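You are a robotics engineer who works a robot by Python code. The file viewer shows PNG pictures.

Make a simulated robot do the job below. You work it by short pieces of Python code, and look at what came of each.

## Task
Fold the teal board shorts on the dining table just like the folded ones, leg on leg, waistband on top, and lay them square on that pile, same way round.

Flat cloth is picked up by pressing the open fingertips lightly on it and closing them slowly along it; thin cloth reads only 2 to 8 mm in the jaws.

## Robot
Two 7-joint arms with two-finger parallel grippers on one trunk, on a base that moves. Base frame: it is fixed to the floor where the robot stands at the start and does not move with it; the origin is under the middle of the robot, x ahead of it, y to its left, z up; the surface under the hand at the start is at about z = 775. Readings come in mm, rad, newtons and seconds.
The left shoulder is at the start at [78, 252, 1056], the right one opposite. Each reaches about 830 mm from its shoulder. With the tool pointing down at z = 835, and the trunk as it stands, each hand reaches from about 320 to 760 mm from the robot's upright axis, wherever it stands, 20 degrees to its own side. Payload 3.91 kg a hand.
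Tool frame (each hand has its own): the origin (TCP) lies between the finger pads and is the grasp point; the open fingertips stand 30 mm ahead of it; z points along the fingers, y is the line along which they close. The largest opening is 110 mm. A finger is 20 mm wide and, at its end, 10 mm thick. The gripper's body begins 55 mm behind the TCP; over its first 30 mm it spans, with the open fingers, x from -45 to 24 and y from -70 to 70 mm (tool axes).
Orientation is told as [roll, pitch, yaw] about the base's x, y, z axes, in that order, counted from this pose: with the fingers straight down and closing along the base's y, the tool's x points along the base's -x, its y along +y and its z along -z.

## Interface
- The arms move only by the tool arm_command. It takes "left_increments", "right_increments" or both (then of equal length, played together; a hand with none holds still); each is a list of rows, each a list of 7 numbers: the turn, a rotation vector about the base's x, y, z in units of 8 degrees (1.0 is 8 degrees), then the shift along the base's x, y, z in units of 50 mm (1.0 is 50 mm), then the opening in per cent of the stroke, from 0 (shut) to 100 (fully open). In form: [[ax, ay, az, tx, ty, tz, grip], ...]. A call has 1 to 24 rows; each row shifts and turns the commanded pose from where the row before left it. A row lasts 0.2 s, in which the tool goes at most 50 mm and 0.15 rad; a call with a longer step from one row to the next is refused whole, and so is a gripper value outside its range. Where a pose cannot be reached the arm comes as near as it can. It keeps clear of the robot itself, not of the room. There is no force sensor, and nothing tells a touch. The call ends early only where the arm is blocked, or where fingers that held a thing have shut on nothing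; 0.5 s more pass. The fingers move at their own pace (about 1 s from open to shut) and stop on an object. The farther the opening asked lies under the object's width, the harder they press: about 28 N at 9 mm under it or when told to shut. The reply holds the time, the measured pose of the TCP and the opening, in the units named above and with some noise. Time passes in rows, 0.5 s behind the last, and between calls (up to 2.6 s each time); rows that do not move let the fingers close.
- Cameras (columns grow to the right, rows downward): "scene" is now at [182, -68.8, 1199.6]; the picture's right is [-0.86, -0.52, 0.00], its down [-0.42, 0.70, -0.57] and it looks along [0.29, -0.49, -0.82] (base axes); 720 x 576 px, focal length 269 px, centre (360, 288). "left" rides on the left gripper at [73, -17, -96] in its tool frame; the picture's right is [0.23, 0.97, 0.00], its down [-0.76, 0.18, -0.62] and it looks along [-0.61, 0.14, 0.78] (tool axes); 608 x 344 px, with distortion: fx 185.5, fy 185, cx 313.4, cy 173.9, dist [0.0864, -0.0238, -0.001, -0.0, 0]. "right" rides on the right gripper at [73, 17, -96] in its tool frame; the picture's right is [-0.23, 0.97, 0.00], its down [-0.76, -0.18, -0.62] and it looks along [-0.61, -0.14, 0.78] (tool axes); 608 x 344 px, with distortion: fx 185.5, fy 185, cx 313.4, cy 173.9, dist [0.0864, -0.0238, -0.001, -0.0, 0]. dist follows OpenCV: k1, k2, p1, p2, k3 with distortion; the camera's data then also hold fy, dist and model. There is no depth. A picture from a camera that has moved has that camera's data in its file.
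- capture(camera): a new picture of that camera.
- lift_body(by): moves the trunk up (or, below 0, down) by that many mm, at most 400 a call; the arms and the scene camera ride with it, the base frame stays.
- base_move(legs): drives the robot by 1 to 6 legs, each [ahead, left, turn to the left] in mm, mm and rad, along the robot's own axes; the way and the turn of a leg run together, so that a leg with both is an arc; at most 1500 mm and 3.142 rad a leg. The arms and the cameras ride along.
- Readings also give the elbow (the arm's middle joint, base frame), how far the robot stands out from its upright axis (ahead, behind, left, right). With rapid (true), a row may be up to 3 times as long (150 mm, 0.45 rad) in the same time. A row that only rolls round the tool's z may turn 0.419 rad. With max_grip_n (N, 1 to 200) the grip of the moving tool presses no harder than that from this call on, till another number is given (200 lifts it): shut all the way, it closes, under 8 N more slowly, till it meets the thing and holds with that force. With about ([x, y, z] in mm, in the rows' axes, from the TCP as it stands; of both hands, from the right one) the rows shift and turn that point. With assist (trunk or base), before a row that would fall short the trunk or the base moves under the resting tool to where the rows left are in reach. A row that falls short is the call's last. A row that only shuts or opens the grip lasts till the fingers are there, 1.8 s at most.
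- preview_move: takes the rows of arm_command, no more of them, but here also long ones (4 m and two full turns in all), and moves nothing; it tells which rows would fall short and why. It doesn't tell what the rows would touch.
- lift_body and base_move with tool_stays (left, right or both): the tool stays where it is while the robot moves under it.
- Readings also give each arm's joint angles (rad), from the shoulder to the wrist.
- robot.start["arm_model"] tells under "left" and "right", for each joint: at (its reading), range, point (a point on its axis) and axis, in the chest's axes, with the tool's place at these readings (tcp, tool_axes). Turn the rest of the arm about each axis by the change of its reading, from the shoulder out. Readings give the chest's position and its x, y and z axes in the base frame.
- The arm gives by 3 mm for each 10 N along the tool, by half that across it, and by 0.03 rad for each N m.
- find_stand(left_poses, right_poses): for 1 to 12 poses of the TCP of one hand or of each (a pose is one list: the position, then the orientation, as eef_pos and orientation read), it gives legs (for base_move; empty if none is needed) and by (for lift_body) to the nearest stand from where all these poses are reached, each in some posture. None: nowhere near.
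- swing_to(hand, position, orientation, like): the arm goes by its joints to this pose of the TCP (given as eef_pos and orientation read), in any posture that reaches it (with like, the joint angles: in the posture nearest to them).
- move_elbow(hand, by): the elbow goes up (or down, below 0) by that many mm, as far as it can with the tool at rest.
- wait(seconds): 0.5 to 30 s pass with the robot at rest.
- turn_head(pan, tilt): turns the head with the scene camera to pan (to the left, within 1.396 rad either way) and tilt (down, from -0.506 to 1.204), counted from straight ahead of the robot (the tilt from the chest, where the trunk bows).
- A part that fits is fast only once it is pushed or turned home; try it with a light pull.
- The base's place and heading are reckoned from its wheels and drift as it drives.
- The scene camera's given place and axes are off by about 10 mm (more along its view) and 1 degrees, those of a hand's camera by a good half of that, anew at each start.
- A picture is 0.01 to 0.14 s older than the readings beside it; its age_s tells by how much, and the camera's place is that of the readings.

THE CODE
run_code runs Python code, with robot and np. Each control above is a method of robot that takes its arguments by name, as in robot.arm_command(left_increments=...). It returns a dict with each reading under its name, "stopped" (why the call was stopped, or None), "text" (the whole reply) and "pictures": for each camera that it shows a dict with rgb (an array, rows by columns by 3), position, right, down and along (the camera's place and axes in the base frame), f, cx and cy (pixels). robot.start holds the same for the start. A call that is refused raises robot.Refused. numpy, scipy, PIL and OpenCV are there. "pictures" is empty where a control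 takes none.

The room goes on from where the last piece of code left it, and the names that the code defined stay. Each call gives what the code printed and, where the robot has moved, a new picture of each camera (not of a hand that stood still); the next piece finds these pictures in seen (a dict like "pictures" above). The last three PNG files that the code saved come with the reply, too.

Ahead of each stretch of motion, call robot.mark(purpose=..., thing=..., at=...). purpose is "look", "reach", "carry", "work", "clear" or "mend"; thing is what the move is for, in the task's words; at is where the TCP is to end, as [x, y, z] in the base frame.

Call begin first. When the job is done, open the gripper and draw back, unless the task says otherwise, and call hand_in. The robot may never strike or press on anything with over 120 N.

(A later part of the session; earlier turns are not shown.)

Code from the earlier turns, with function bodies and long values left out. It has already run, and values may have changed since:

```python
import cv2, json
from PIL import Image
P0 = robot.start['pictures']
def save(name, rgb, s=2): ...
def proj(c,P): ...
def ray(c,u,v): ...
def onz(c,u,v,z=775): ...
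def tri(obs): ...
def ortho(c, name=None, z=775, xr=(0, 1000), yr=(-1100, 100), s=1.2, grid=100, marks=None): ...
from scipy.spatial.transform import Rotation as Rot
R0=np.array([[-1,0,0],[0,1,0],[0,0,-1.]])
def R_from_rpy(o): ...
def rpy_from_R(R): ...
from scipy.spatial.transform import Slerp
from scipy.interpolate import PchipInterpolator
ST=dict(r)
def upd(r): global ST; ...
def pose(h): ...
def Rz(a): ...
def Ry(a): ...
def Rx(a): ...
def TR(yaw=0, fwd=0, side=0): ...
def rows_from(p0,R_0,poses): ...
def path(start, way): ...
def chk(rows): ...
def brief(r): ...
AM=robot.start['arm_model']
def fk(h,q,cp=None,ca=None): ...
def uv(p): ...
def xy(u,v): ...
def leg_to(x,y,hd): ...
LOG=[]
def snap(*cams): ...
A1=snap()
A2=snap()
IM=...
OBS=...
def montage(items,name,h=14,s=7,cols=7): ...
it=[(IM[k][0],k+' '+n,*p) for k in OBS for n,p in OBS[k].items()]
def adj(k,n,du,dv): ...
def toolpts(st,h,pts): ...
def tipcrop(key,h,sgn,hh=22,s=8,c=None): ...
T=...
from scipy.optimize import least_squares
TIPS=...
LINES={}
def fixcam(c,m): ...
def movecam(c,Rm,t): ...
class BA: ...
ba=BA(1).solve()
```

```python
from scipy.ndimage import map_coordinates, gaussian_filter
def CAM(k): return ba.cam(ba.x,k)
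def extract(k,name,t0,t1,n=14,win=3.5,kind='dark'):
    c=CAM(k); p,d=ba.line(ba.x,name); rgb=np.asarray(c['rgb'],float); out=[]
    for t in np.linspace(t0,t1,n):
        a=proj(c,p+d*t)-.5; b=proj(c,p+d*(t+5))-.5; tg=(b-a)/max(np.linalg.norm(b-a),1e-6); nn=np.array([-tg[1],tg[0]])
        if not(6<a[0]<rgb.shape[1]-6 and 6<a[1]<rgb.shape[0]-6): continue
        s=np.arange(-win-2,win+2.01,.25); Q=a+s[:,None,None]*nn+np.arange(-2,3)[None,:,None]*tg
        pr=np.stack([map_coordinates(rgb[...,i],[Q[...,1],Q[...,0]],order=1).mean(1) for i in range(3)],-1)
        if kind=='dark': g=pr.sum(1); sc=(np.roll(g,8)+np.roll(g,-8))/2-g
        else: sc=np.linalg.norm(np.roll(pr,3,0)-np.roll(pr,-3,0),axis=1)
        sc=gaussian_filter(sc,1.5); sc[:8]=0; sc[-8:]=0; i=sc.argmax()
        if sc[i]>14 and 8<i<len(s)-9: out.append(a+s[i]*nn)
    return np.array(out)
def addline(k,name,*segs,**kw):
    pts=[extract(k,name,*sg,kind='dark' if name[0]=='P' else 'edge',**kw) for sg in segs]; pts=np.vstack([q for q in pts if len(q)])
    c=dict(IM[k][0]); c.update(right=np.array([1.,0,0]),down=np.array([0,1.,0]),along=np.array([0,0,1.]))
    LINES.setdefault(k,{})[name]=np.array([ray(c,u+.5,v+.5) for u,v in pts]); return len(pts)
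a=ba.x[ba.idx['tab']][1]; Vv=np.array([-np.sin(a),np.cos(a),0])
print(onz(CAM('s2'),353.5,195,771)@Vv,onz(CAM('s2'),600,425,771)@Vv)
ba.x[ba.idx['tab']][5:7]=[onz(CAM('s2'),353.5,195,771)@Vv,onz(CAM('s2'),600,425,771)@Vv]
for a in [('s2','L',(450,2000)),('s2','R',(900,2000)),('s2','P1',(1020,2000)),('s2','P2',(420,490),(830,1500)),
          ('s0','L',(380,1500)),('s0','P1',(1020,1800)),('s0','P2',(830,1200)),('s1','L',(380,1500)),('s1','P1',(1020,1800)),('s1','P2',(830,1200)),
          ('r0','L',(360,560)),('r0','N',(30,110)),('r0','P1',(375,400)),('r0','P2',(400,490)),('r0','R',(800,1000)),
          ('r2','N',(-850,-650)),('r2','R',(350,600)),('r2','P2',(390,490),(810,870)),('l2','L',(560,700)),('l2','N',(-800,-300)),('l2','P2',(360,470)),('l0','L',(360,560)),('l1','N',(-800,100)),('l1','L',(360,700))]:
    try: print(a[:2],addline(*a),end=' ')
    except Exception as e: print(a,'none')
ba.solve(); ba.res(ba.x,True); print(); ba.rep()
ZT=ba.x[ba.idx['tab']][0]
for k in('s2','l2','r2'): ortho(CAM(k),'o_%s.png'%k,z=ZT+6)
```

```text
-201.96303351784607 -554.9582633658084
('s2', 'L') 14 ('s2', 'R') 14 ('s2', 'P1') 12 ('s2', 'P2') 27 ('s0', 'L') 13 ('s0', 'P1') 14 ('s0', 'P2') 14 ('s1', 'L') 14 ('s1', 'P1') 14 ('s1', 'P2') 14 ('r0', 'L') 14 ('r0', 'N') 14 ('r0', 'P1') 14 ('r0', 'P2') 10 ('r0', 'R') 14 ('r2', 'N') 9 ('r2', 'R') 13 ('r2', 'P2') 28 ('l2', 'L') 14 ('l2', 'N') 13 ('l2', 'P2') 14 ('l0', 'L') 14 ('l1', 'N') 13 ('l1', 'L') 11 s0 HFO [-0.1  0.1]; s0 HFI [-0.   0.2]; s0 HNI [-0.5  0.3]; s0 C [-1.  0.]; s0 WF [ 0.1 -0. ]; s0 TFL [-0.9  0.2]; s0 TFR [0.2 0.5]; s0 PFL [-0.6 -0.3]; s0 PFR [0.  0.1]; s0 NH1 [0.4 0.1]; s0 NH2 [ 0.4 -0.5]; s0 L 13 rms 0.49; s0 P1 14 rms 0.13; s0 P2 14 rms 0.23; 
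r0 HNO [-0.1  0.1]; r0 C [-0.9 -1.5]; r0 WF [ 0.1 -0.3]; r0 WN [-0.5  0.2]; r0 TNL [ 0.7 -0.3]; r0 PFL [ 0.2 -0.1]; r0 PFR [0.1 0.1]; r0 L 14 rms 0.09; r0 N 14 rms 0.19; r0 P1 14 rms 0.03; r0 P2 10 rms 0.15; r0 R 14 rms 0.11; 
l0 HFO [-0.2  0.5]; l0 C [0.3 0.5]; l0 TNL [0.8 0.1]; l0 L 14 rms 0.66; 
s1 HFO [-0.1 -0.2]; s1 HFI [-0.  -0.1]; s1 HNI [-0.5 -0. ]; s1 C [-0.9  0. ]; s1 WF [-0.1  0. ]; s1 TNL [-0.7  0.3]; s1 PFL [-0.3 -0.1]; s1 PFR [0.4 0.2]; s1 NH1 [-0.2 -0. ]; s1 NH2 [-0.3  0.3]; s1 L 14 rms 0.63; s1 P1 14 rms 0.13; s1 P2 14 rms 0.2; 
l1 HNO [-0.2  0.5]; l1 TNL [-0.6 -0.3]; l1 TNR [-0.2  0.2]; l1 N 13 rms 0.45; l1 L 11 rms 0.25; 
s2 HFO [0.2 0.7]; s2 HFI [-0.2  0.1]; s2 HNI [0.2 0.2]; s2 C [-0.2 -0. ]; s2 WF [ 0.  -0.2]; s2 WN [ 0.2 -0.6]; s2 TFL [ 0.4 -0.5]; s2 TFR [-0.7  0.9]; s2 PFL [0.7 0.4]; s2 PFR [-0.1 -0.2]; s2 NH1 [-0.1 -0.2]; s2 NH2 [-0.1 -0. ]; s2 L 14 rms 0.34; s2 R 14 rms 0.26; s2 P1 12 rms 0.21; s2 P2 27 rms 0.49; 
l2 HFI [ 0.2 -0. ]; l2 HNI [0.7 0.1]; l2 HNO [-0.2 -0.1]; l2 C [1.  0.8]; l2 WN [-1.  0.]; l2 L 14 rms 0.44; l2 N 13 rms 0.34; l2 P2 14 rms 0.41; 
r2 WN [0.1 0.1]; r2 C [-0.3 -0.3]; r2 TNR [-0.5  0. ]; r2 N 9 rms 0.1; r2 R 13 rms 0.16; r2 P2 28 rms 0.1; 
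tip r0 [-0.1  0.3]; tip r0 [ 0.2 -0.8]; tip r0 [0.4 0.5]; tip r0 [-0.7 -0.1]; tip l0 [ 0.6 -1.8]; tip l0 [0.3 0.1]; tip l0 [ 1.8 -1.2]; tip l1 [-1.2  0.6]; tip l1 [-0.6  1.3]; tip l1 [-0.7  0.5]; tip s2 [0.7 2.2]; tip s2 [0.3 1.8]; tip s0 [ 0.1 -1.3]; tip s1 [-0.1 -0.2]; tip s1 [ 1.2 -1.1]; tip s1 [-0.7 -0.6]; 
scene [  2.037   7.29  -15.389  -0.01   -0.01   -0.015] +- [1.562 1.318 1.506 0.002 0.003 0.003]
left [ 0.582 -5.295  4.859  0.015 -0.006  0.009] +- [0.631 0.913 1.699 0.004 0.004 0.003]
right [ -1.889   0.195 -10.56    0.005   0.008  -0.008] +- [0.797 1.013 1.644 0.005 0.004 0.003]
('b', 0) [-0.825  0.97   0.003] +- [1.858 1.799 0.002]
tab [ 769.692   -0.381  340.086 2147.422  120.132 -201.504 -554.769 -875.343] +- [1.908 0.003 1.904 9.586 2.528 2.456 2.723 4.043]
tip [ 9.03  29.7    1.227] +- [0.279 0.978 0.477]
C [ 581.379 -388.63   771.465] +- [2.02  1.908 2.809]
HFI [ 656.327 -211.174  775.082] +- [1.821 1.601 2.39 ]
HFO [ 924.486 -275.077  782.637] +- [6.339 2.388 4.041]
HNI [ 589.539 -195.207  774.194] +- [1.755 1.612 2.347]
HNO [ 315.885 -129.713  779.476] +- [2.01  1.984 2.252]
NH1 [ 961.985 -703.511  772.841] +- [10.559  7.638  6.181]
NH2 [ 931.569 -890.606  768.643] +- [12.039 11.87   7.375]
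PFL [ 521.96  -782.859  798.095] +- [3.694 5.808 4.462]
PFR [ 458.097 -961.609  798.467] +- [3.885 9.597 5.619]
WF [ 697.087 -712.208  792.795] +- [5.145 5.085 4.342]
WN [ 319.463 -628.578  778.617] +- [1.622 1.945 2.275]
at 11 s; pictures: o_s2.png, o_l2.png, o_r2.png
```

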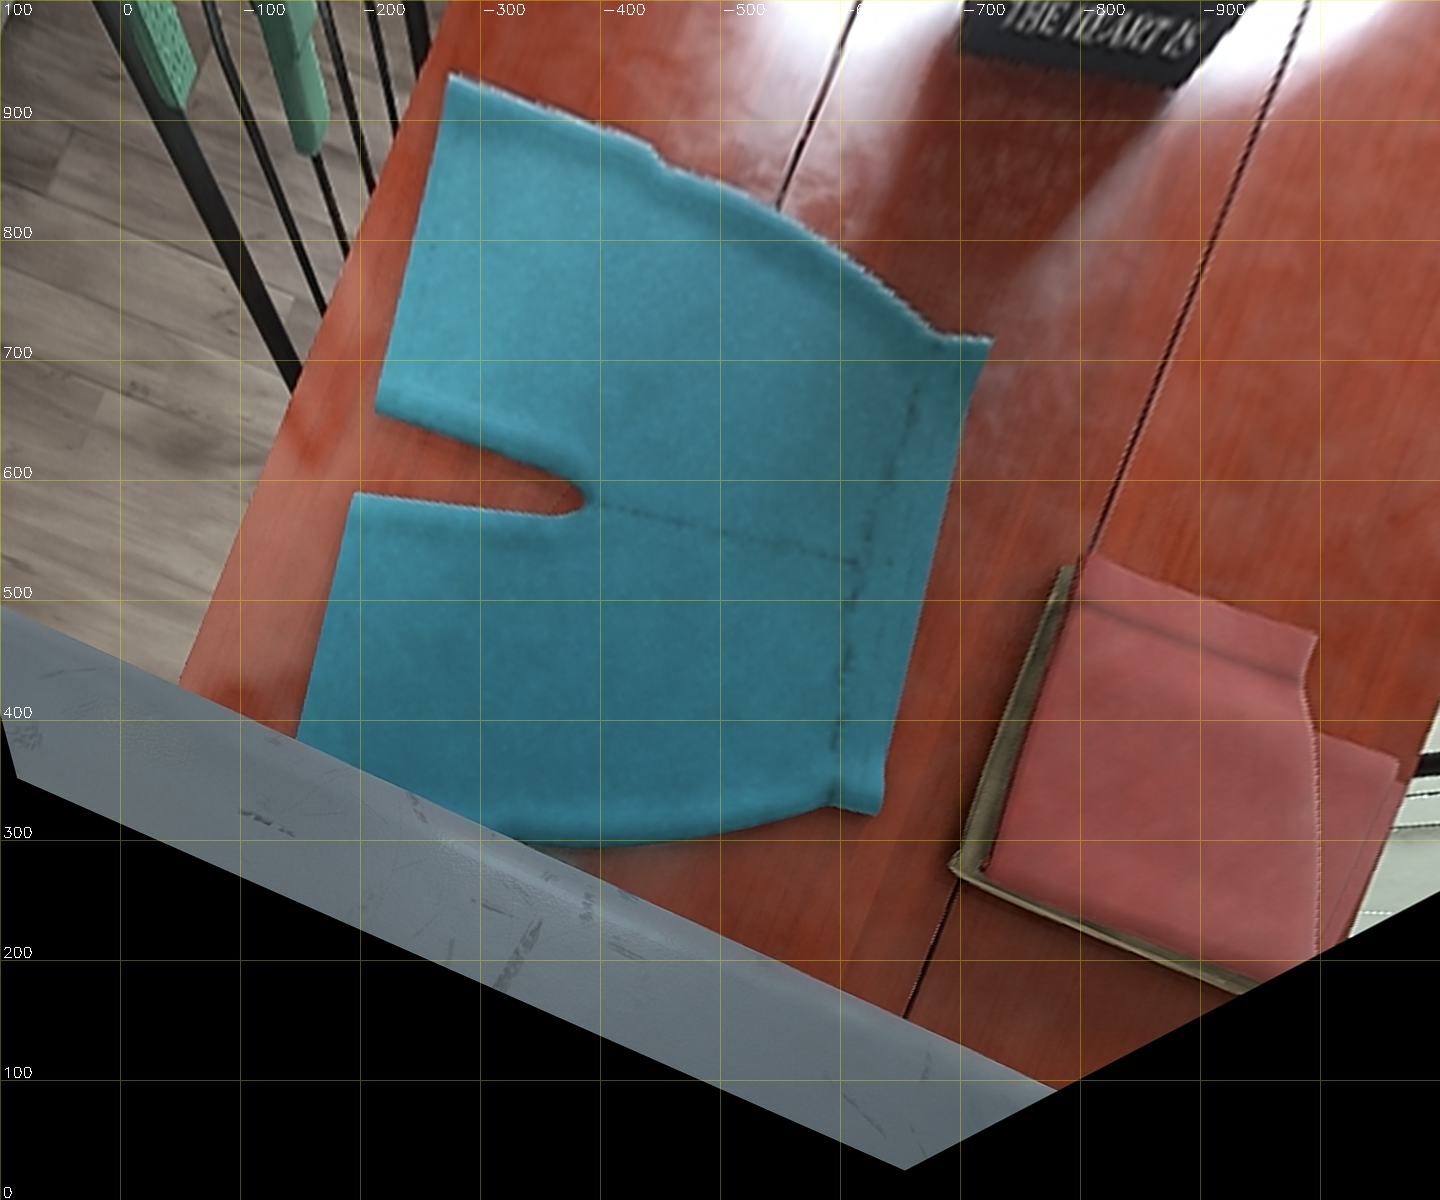

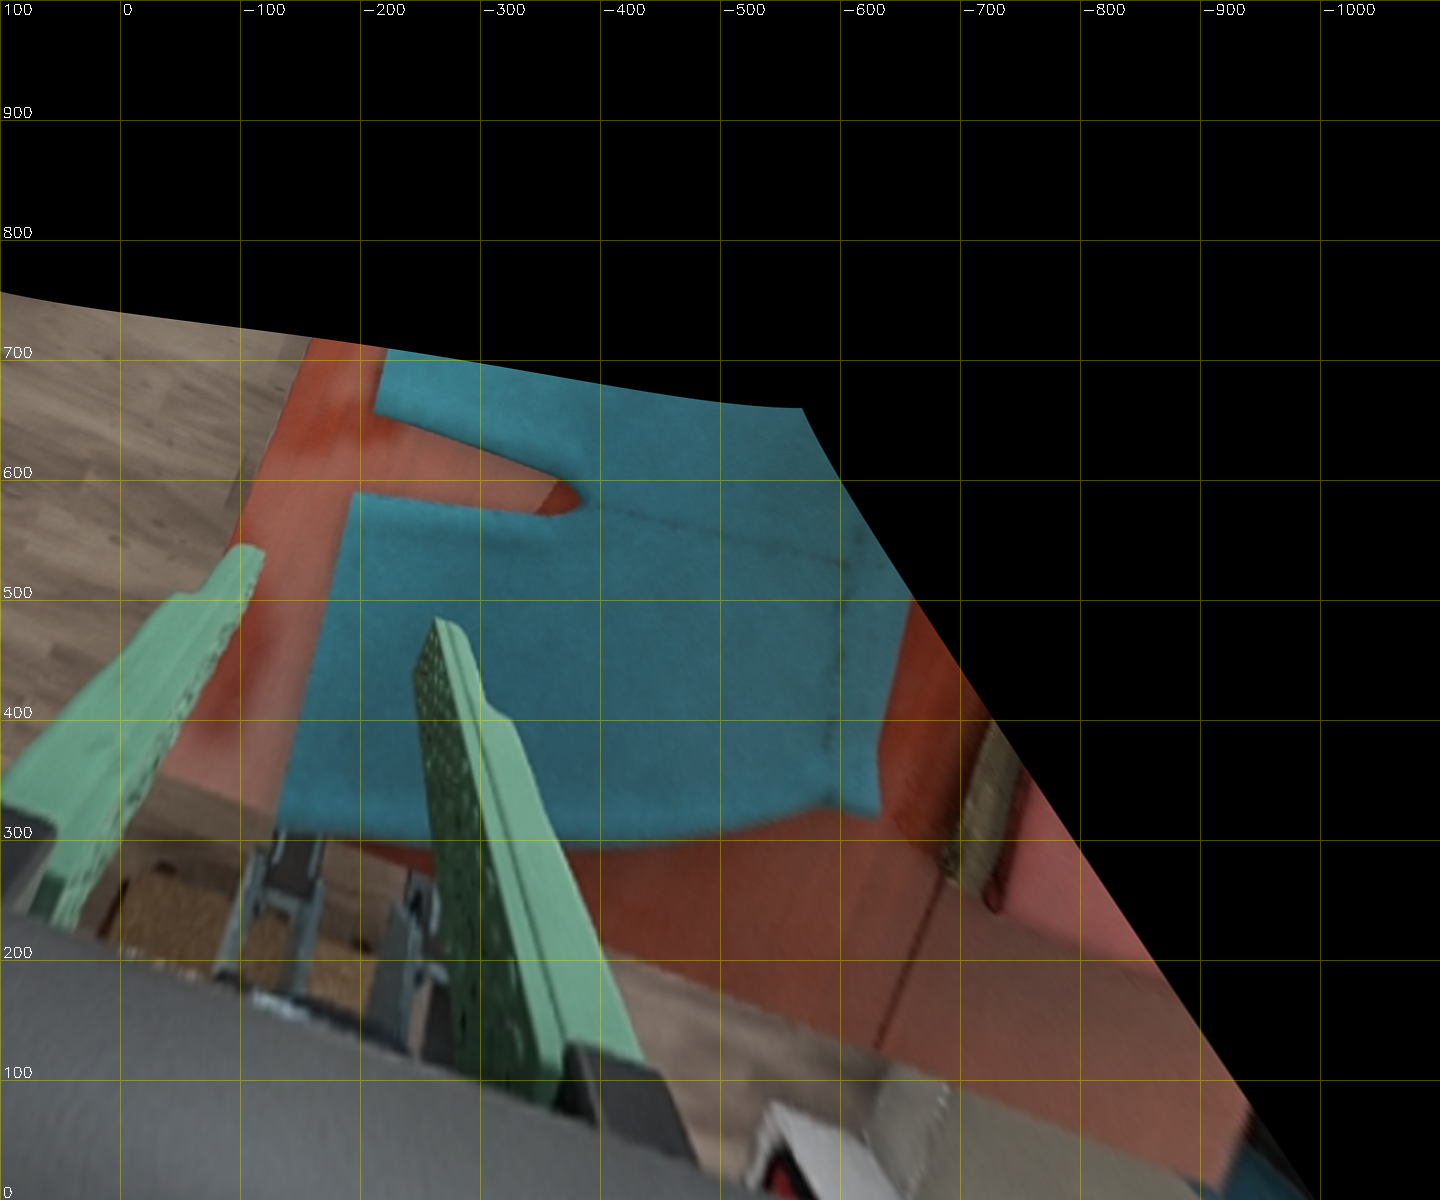

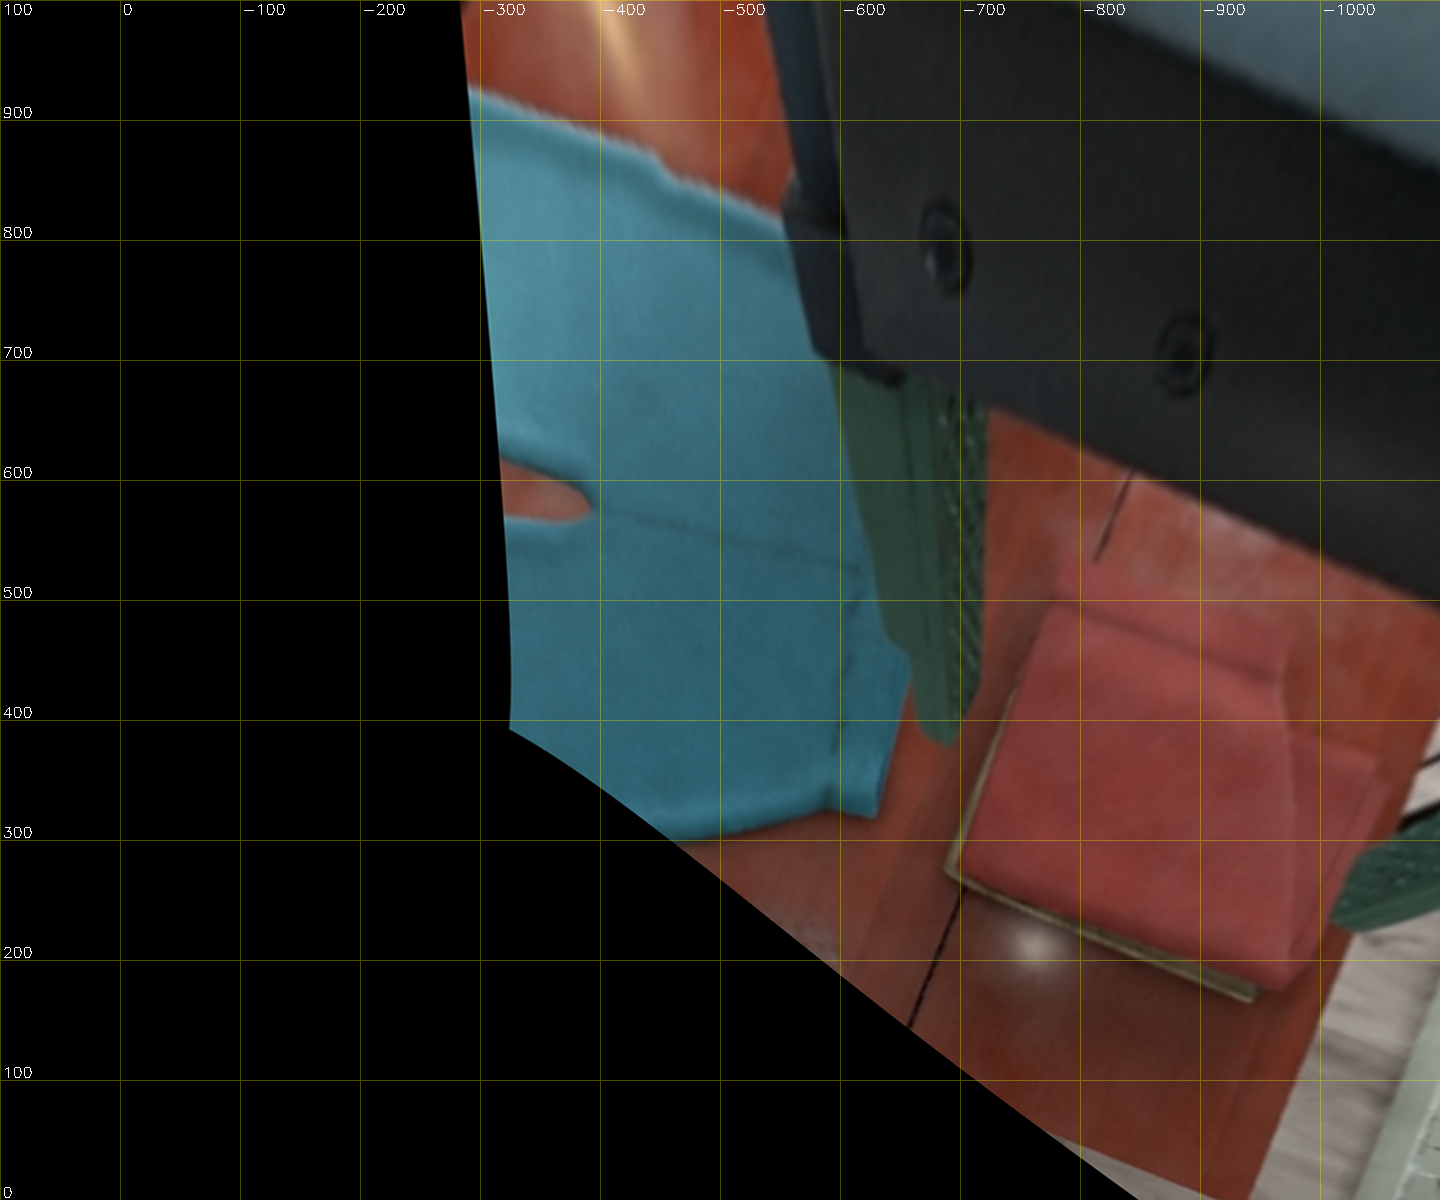

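```python
SA=-13.3; eA=np.array([np.cos(np.radians(SA)),np.sin(np.radians(SA)),0]); eB=np.array([-eA[1],eA[0],0]); eZ=np.array([0,0,1.]); C0=np.array([578.,-388,0])
def W(a,b,z): return C0+a*eA+b*eB+z*eZ
def AB(p): d=np.asarray(p,float)-C0; return np.array([d@eA,d@eB,np.asarray(p)[...,2]]).T
for n in('HFO','HNO','HFI','HNI','WF','WN','C'): print(n,AB(ba.pt(ba.x,n)))
def ortho2(c,name=None,z=776,O=None,ang=SA,ar=(-380,380),br=(-380,280),s=1.8,grid=50,marks=()):
    O=C0 if O is None else O
    A=np.array([np.cos(np.radians(ang)),np.sin(np.radians(ang)),0]); B=np.array([-A[1],A[0],0])
    H=int((ar[1]-ar[0])*s); Wd=int((br[1]-br[0])*s)
    G=O*[1,1,0]+(ar[1]-np.arange(H)/s)[:,None,None]*A+(br[1]-np.arange(Wd)/s)[None,:,None]*B+z*eZ
    q=(proj(c,G)-.5).astype(np.float32)
    im=cv2.remap(np.ascontiguousarray(c['rgb']).astype(np.uint8),q[...,0],q[...,1],cv2.INTER_CUBIC); ov=im.copy()
    if grid:
      for x in range(int(np.ceil(ar[0]/grid)*grid),int(ar[1])+1,grid):
        r=int((ar[1]-x)*s); cv2.line(ov,(0,r),(Wd,r),(255,255,0),1)
        for I in(im,ov): cv2.putText(I,str(x),(2,r-3),0,0.45,(255,255,255),1)
      for y in range(int(np.ceil(br[0]/grid)*grid),int(br[1])+1,grid):
        k=int((br[1]-y)*s); cv2.line(ov,(k,0),(k,H),(255,255,0),1)
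        for I in(im,ov): cv2.putText(I,str(y),(k+2,14),0,0.45,(255,255,255),1)
    im=cv2.addWeighted(im,0.78,ov,0.22,0)
    for m in marks: cv2.circle(im,(int((br[1]-m[1])*s),int((ar[1]-m[0])*s)),3,(255,0,255),-1)
    if name: Image.fromarray(im).save(name)
    return im
ortho2(CAM('s2'),'a.png',z=781,marks=[(294,174),(294,120),(180,-272),(180,-218)])
def RL(t,yaw=SA): return Rz(yaw)@Ry(-t)@Rz(180)@R0
def RR(t,yaw=SA): return Rz(yaw)@Ry(-t)@R0
def tcp_for(tip,R):
    # TCP for which the lowest edge of the fingertips lies at tip
    s=-np.sign(R[2,0]) if abs(R[2,0])>.03 else 0
    return np.asarray(tip)-R@np.array([9*s,0,30])
gL=tcp_for(W(294,147,770),RL(31)); gR=tcp_for(W(180,-245,770),RR(29))
print(gL,gR)
pL,QL=pose('left'); pR,QR=pose('right')
wl=path((pL,QL,50),[(9,gL+[-55,10,95],RL(28),50),(14,gL+[0,0,45],RL(31),50)])
wr=path((pR,QR,100),[(9,gR+[-110,-20,130],RR(22,-17),60),(14,gR+[0,0,45],RR(29),50)])
rl=rows_from(pL,QL,wl); rr=rows_from(pR,QR,wr); print(chk(rl),chk(rr))
print(robot.preview_move(left_increments=rl+[[0,0,0,0,0,-1,50]],right_increments=rr+[[0,0,0,0,0,-1,50]])['text'])
```

```text
HFO [311.215 189.604 782.637]
HNO [-314.503  191.06   779.476]
HFI [ 35.548 190.103 775.082]
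HNI [-33.122 190.276 774.194]
WF [ 190.477 -288.116  792.795]
WN [-196.258 -293.602  778.617]
C [  3.433   0.164 771.465]
[ 890.403 -310.798  800.35 ] [ 690.316 -666.303  800.602]
(14, np.float64(38.6), np.float64(0.056)) (14, np.float64(57.4), np.float64(0.045))
right hand would fall short: row 10, 11, 12, 13, 14, 15 (row 10: joint 2 at its end (1 is at the shoulder); short by 7.0 mm and 0.0 rad; another posture of the arm reaches the last pose; with assist the robot looks for a place from which the rows are in reach)
at 11 s; pictures: scene, a.png
```

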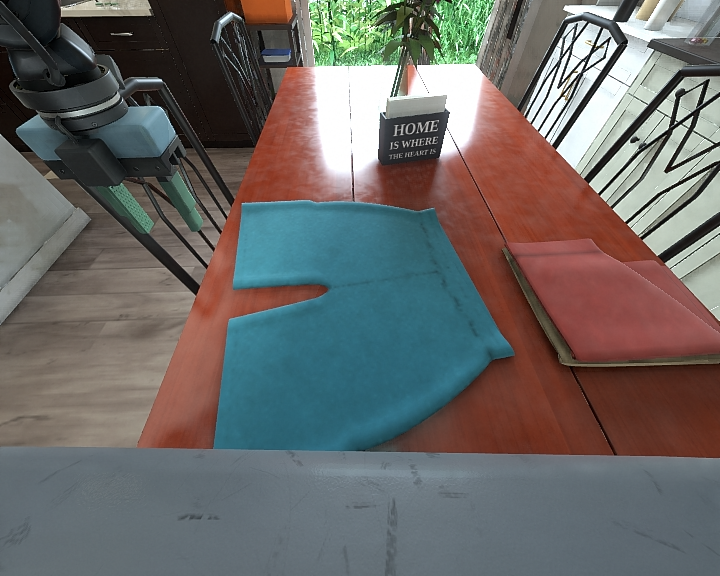

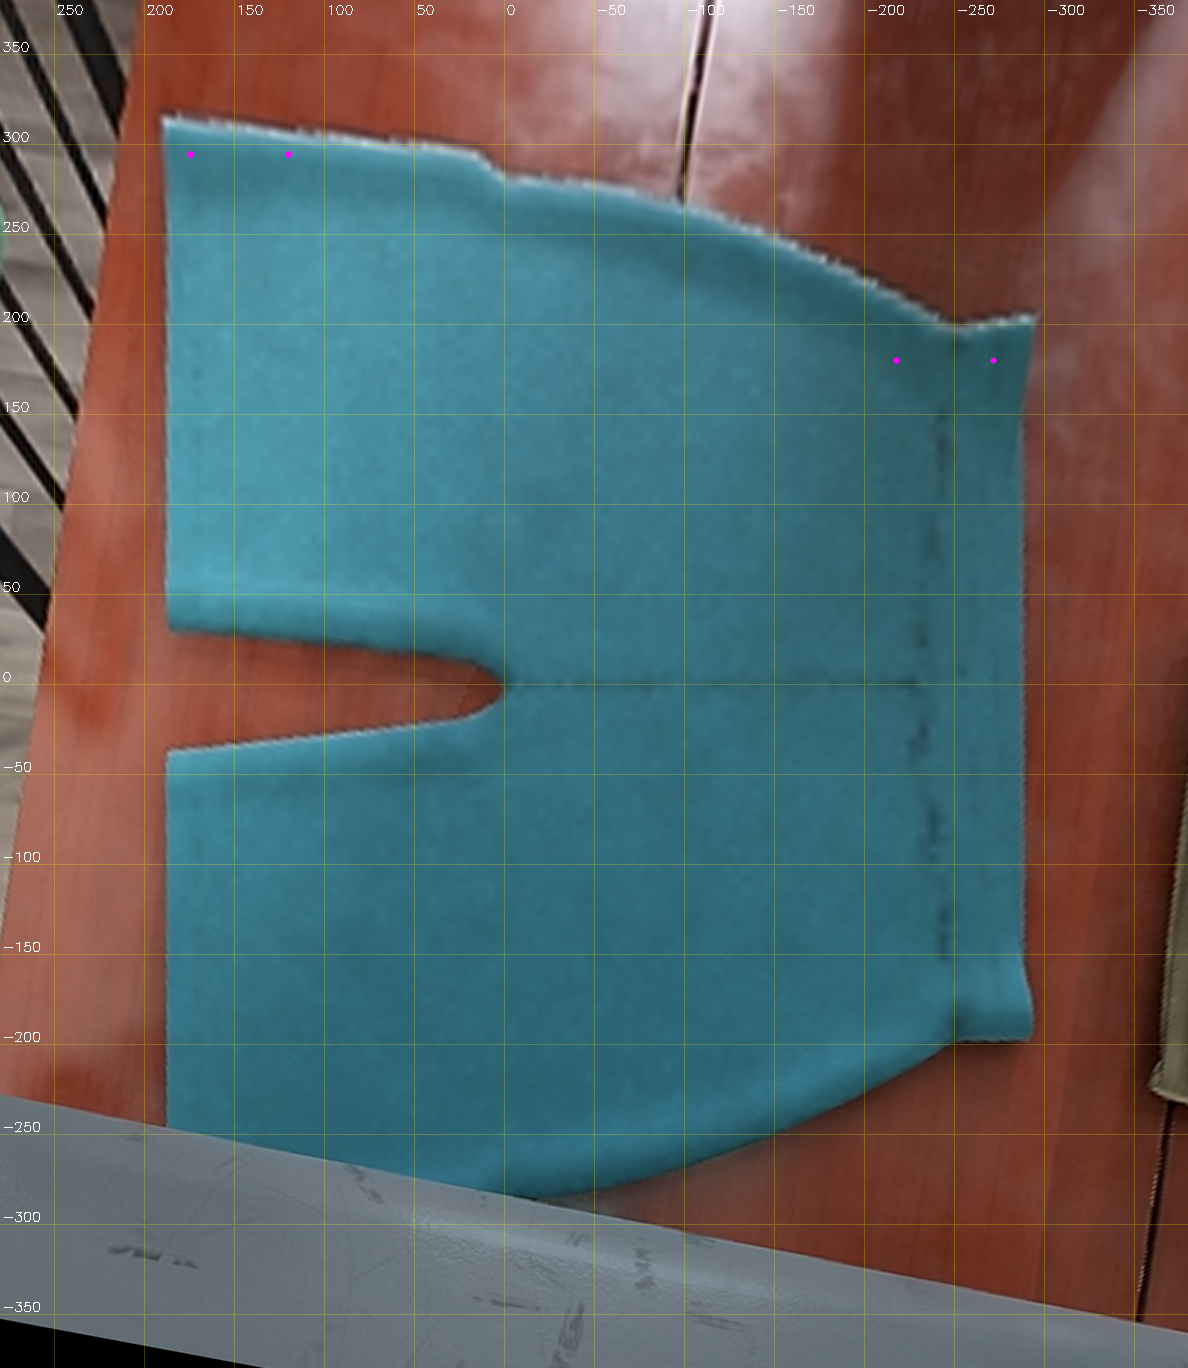

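```python
def ik(h,p,R,q0,w=0.02,cp=None,ca=None,qref=None):
    rg=np.array(AM[h]['range']); qref=np.array(q0 if qref is None else qref)
    def f(q):
        t,Q,_=fk(h,q,cp,ca); return np.r_[(t-p)/100,Rot.from_matrix(Q@R.T).as_rotvec()*2,w*(q-qref)]
    s=least_squares(f,np.clip(q0,rg[:,0]+.021,rg[:,1]-.021),bounds=(rg[:,0]+.02,rg[:,1]-.02))
    t,Q,pts=fk(h,s.x,cp,ca); return s.x,np.linalg.norm(t-p),pts
preR=gR+[0,0,55]
for q3 in(-2,-1.5,-1,-.5,0,.5,1,1.5,2):
    for q5 in (2.0,):
        q,e,pts=ik('right',preR,RR(29),np.array([2.0,.2,q3,.8,q5,-1.2,.3]),w=.01)
        print(q3,q,round(e,1),pts[3].round(0))
print(ST['right_joint angles'],ST['right_elbow'])
q,e,pts=ik('left',gL,RL(31),ST['left_joint angles'],w=.005); print(q,e,pts[3])
```

```text
-2 [ 2.303  0.281 -2.041  1.033  1.645 -0.858  0.602] 0.0 [ 304. -686. 1095.]
-1.5 [ 2.174  0.323 -1.76   1.032  1.412 -0.998  0.594] 0.0 [ 299. -696. 1060.]
-1 [ 2.041  0.33  -1.483  1.032  1.203 -1.129  0.554] 0.0 [ 296. -696. 1026.]
-0.5 [ 1.92   0.304 -1.226  1.032  1.013 -1.243  0.493] 0.0 [ 297. -689.  994.]
0 [ 1.817  0.255 -0.993  1.032  0.834 -1.338  0.418] 0.0 [ 299. -676.  966.]
0.5 [ 1.735  0.19  -0.782  1.032  0.662 -1.414  0.335] 0.0 [ 302. -658.  944.]
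1 [ 1.67   0.112 -0.586  1.032  0.491 -1.473  0.243] 0.0 [ 307. -637.  927.]
1.5 [ 1.985 -0.368  2.546  0.055  2.842 -0.957  0.653] 61.8 [ 361. -524.  982.]
2 [ 1.985 -0.368  2.546  0.055  2.842 -0.957  0.653] 61.8 [ 361. -524.  982.]
[0.829, 1.951, 0.218, 2.061, 2.135, -1.798, 0.545] [-96.9, -764.0, 1188.0]
[ 2.158  0.354 -2.021  0.824 -1.655  0.849  0.827] 0.0034631089093319868 [ 578.833  -84.894 1047.688]
at 11 s; pictures: none, as the robot has not moved
```

```python
q0=np.array(ST['right_joint angles'])
for tgt,Rt in[(preR,RR(29)),(gR+[-110,-10,150],RR(22))]:
    q1,e,pts=ik('right',tgt,Rt,np.array([2.2,.3,-1.7,1.0,1.5,-1.0,.5]),w=.01); print(q1,e)
    for s in np.linspace(0,1,9):
        t,Q,pts=fk('right',q0+(q1-q0)*s); print(round(s,2),t.round(0),uv(t).round(0),Q[:,2].round(2),pts[3].round(0))
```

```text
[ 2.177  0.323 -1.766  1.033  1.417 -0.995  0.595] 0.0010257043624738516
0.0 [ 200. -757. 1082.] [ 469. -627.] [-0.   -0.01 -1.  ] [ -97. -764. 1188.]
0.12 [ 225. -805. 1038.] [ 510. -662.] [ 0.19  0.15 -0.97] [ -98. -787. 1120.]
0.25 [ 270. -834.  981.] [ 563. -673.] [ 0.32  0.27 -0.91] [ -73. -804. 1057.]
0.38 [ 334. -838.  922.] [ 624. -651.] [ 0.39  0.35 -0.85] [ -24. -813. 1008.]
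0.5 [ 412. -815.  871.] [ 687. -601.] [ 0.4   0.39 -0.83] [  41. -813.  978.]
0.62 [ 492. -774.  835.] [ 746. -533.] [ 0.38  0.37 -0.85] [ 114. -802.  970.]
0.75 [ 565. -728.  818.] [ 796. -463.] [ 0.37  0.28 -0.89] [ 186. -779.  985.]
0.88 [ 630. -690.  822.] [ 843. -404.] [ 0.39  0.11 -0.91] [ 250. -743. 1017.]
1.0 [ 690. -666.  856.] [ 890. -359.] [ 0.47 -0.11 -0.87] [ 299. -696. 1061.]
[ 2.391  0.622 -1.736  1.5    1.531 -1.267  0.696] 0.004039550083316359
0.0 [ 200. -757. 1082.] [ 469. -627.] [-0.   -0.01 -1.  ] [ -97. -764. 1188.]
0.12 [ 213. -790. 1048.] [ 494. -653.] [ 0.14  0.12 -0.98] [-104. -782. 1131.]
0.25 [ 246. -808. 1008.] [ 530. -657.] [ 0.25  0.22 -0.94] [ -87. -798. 1079.]
0.38 [ 296. -807.  971.] [ 577. -637.] [ 0.31  0.29 -0.9 ] [ -49. -811. 1039.]
0.5 [ 359. -789.  944.] [ 628. -597.] [ 0.34  0.33 -0.88] [   3. -818. 1017.]
0.62 [ 424. -757.  928.] [ 677. -543.] [ 0.33  0.33 -0.89] [  64. -819. 1015.]
0.75 [ 485. -722.  924.] [ 720. -488.] [ 0.32  0.26 -0.91] [ 124. -810. 1035.]
0.88 [ 537. -692.  931.] [ 757. -440.] [ 0.33  0.12 -0.94] [ 178. -791. 1072.]
1.0 [ 580. -676.  951.] [ 791. -410.] [ 0.36 -0.09 -0.93] [ 219. -760. 1122.]
at 11 s; pictures: none, as the robot has not moved
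```

```python
robot.mark(purpose="reach",thing="teal board shorts, far hem and waistband corners",at=[float(v) for v in gR])
tgt=gR+[-110,-10,150]
r=upd(robot.swing_to(hand='right',position=[float(v) for v in tgt],orientation=[float(v) for v in rpy_from_R(RR(22))],like=[float(v) for v in q1])); brief(r)
A3=snap('right','scene')
pL,QL=pose('left'); pR,QR=pose('right')
wl=path((pL,QL,50),[(6,gL+[-55,12,95],RL(27),50),(10,gL+[0,0,42],RL(31),50)])
wr=path((pR,QR,100),[(6,gR+[-25,-2,80],RR(27),50),(10,gR+[0,0,42],RR(29),50)])
rl=rows_from(pL,QL,wl); rr=rows_from(pR,QR,wr); print(chk(rl),chk(rr))
pv=robot.preview_move(left_increments=rl+[[0,0,0,0,0,-.95,50]],right_increments=rr+[[0,0,0,0,0,-.95,50]])['text']; print(pv)
if pv.startswith('every') and r['stopped'] is None:
    r=upd(robot.arm_command(left_increments=rl,right_increments=rr)); brief(r)
    CMD={'left':wl[-1][:2],'right':wr[-1][:2]}
    A4=snap()
```

```text
stopped None
clock 15.2
left_eef_pos [612.8, -202.2, 1000.0]
left_orientation [0.0, 0.002, 2.775]
left_finger_gap 54.1
left_joint angles [2.683, 0.873, -1.855, 1.894, -1.204, 1.597, 1.044]
left_elbow [536.1, 96.1, 1171.0]
right_eef_pos [579.9, -676.9, 950.2]
right_orientation [0.0, -0.386, -0.232]
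right_finger_gap 110.0
right_joint angles [2.402, 0.623, -1.758, 1.503, 1.539, -1.253, 0.698]
right_elbow [217.9, -760.0, 1125.1]
robot x, y, heading [72.9, -231.8, -0.433]
chest position [127.5, -252.6, 1066.8]
(10, np.float64(57.8), np.float64(0.081)) (10, np.float64(22.4), np.float64(0.014))
every row is in reach
Traceback (most recent call last):
  File "code19", line 11, in <module>
    r=upd(robot.arm_command(left_increments=rl,right_increments=rr)); brief(r)
          ~~~~~~~~~~~~~~~~~^^^^^^^^^^^^^^^^^^^^^^^^^^^^^^^^^^^^^^^^
Refused: row 1 steps farther than a row can; nothing moved
at 15 s; pictures: scene, right
```

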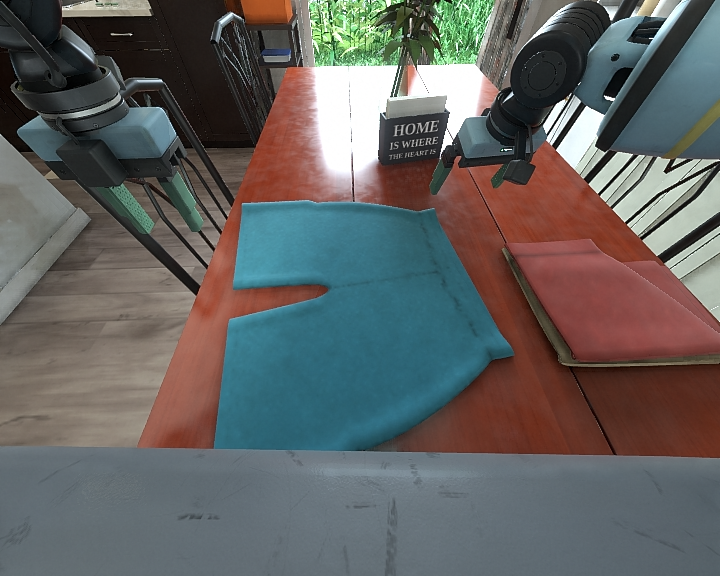

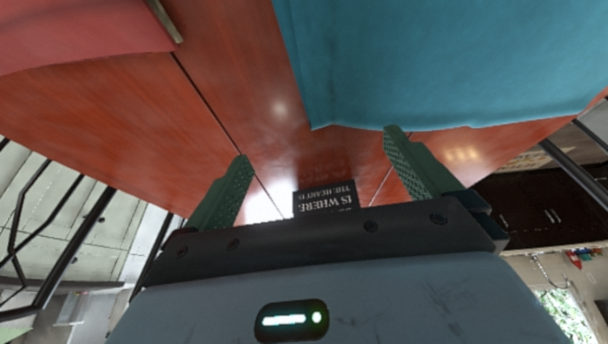

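```python
from scipy.interpolate import CubicHermiteSpline
def path(start,way,ease=(.4,.3)):
    t=np.array([0]+[w[0] for w in way],float); P=np.array([start[0]]+[w[1] for w in way],float)
    G=[start[2]]+[w[3] for w in way]
    d=PchipInterpolator(t,P,axis=0).derivative()(t)
    d[0]=ease[0]*(P[1]-P[0])/(t[1]-t[0]); d[-1]=ease[1]*(P[-1]-P[-2])/(t[-1]-t[-2])
    f=CubicHermiteSpline(t,P,d,axis=0); s=Slerp(t,Rot.from_matrix(np.array([start[1]]+[w[2] for w in way])))
    return [(f(i),s(i).as_matrix(),float(np.interp(i,t,G))) for i in range(1,int(t[-1])+1)]
CMD={}
def cur(h): return CMD[h] if h in CMD else pose(h)
def go(left=None,right=None,dry=False,**kw):
    a={}
    for h,w in(('left',left),('right',right)):
        if w is not None: a[h+'_increments']=rows_from(*cur(h),w); print(h,chk(a[h+'_increments']))
    pv=robot.preview_move(**a)['text']; print(pv)
    if dry or not pv.startswith('every'): return None
    r=upd(robot.arm_command(**a,**kw)); brief(r)
    for h,w in(('left',left),('right',right)):
        if w is not None:
            CMD[h]=w[-1][:2]; p,R=pose(h)
            print(h,'meas-cmd',(p-CMD[h][0]).round(1),Rot.from_matrix(R@CMD[h][1].T).as_rotvec().round(3))
    return r
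wl=path((pL,QL,50),[(8,gL+[-55,12,95],RL(27),50),(12,gL+[0,0,42],RL(31),50)])
wr=path((pR,QR,100),[(7,gR+[-25,-2,80],RR(27),50),(12,gR+[0,0,42],RR(29),50)])
go(wl,wr)
A4=snap()
def CC(c,n): return fixcam(c,ba.x[ba.idx[n]])
def overlay(c,n,pts,name=None,s=2.5,crop=None):
    im=cv2.resize(np.ascontiguousarray(c['rgb']).astype(np.uint8),None,fx=s,fy=s,interpolation=cv2.INTER_CUBIC)
    for q in proj(CC(c,n),np.array(pts)): cv2.circle(im,(int(q[0]*s),int(q[1]*s)),3,(255,0,255),-1)
    if crop: im=im[int(crop[1]*s):int(crop[3]*s),int(crop[0]*s):int(crop[2]*s)]
    if name: Image.fromarray(im).save(name)
    return im
overlay(A4['left'],'left',[W(294,174,778),W(294,120,778),ba.pt(ba.x,'HFO')],'a.png')
overlay(A4['right'],'right',[W(180,-272,780),W(180,-218,780),ba.pt(ba.x,'WF')],'b.png')
```

```text
left (12, np.float64(40.9), np.float64(0.061))
right (12, np.float64(19.3), np.float64(0.012))
every row is in reach
stopped None
clock 18.0
left_eef_pos [889.4, -310.4, 842.0]
left_orientation [0.003, 0.539, 2.908]
left_finger_gap 54.1
left_joint angles [2.192, 0.396, -1.909, 0.88, -1.716, 0.949, 0.812]
left_elbow [581.0, -72.0, 1062.0]
right_eef_pos [690.7, -665.8, 842.6]
right_orientation [0.002, -0.503, -0.234]
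right_finger_gap 55.1
right_joint angles [2.159, 0.316, -1.78, 1.023, 1.415, -0.972, 0.599]
right_elbow [300.0, -693.8, 1056.0]
robot x, y, heading [72.9, -231.8, -0.433]
chest position [127.5, -252.5, 1066.4]
>> left joints allow a turn about the tool's z of: [3.665, -2.094]
>> right joints allow a turn about the tool's z of: [2.443, -3.491]
left meas-cmd [-1.   0.4 -0.4] [-0.002  0.003 -0.003]
right meas-cmd [ 0.4  0.5 -0. ] [ 0.002  0.003 -0.001]
at 18 s; pictures: scene, right, left, a.png, b.png
```

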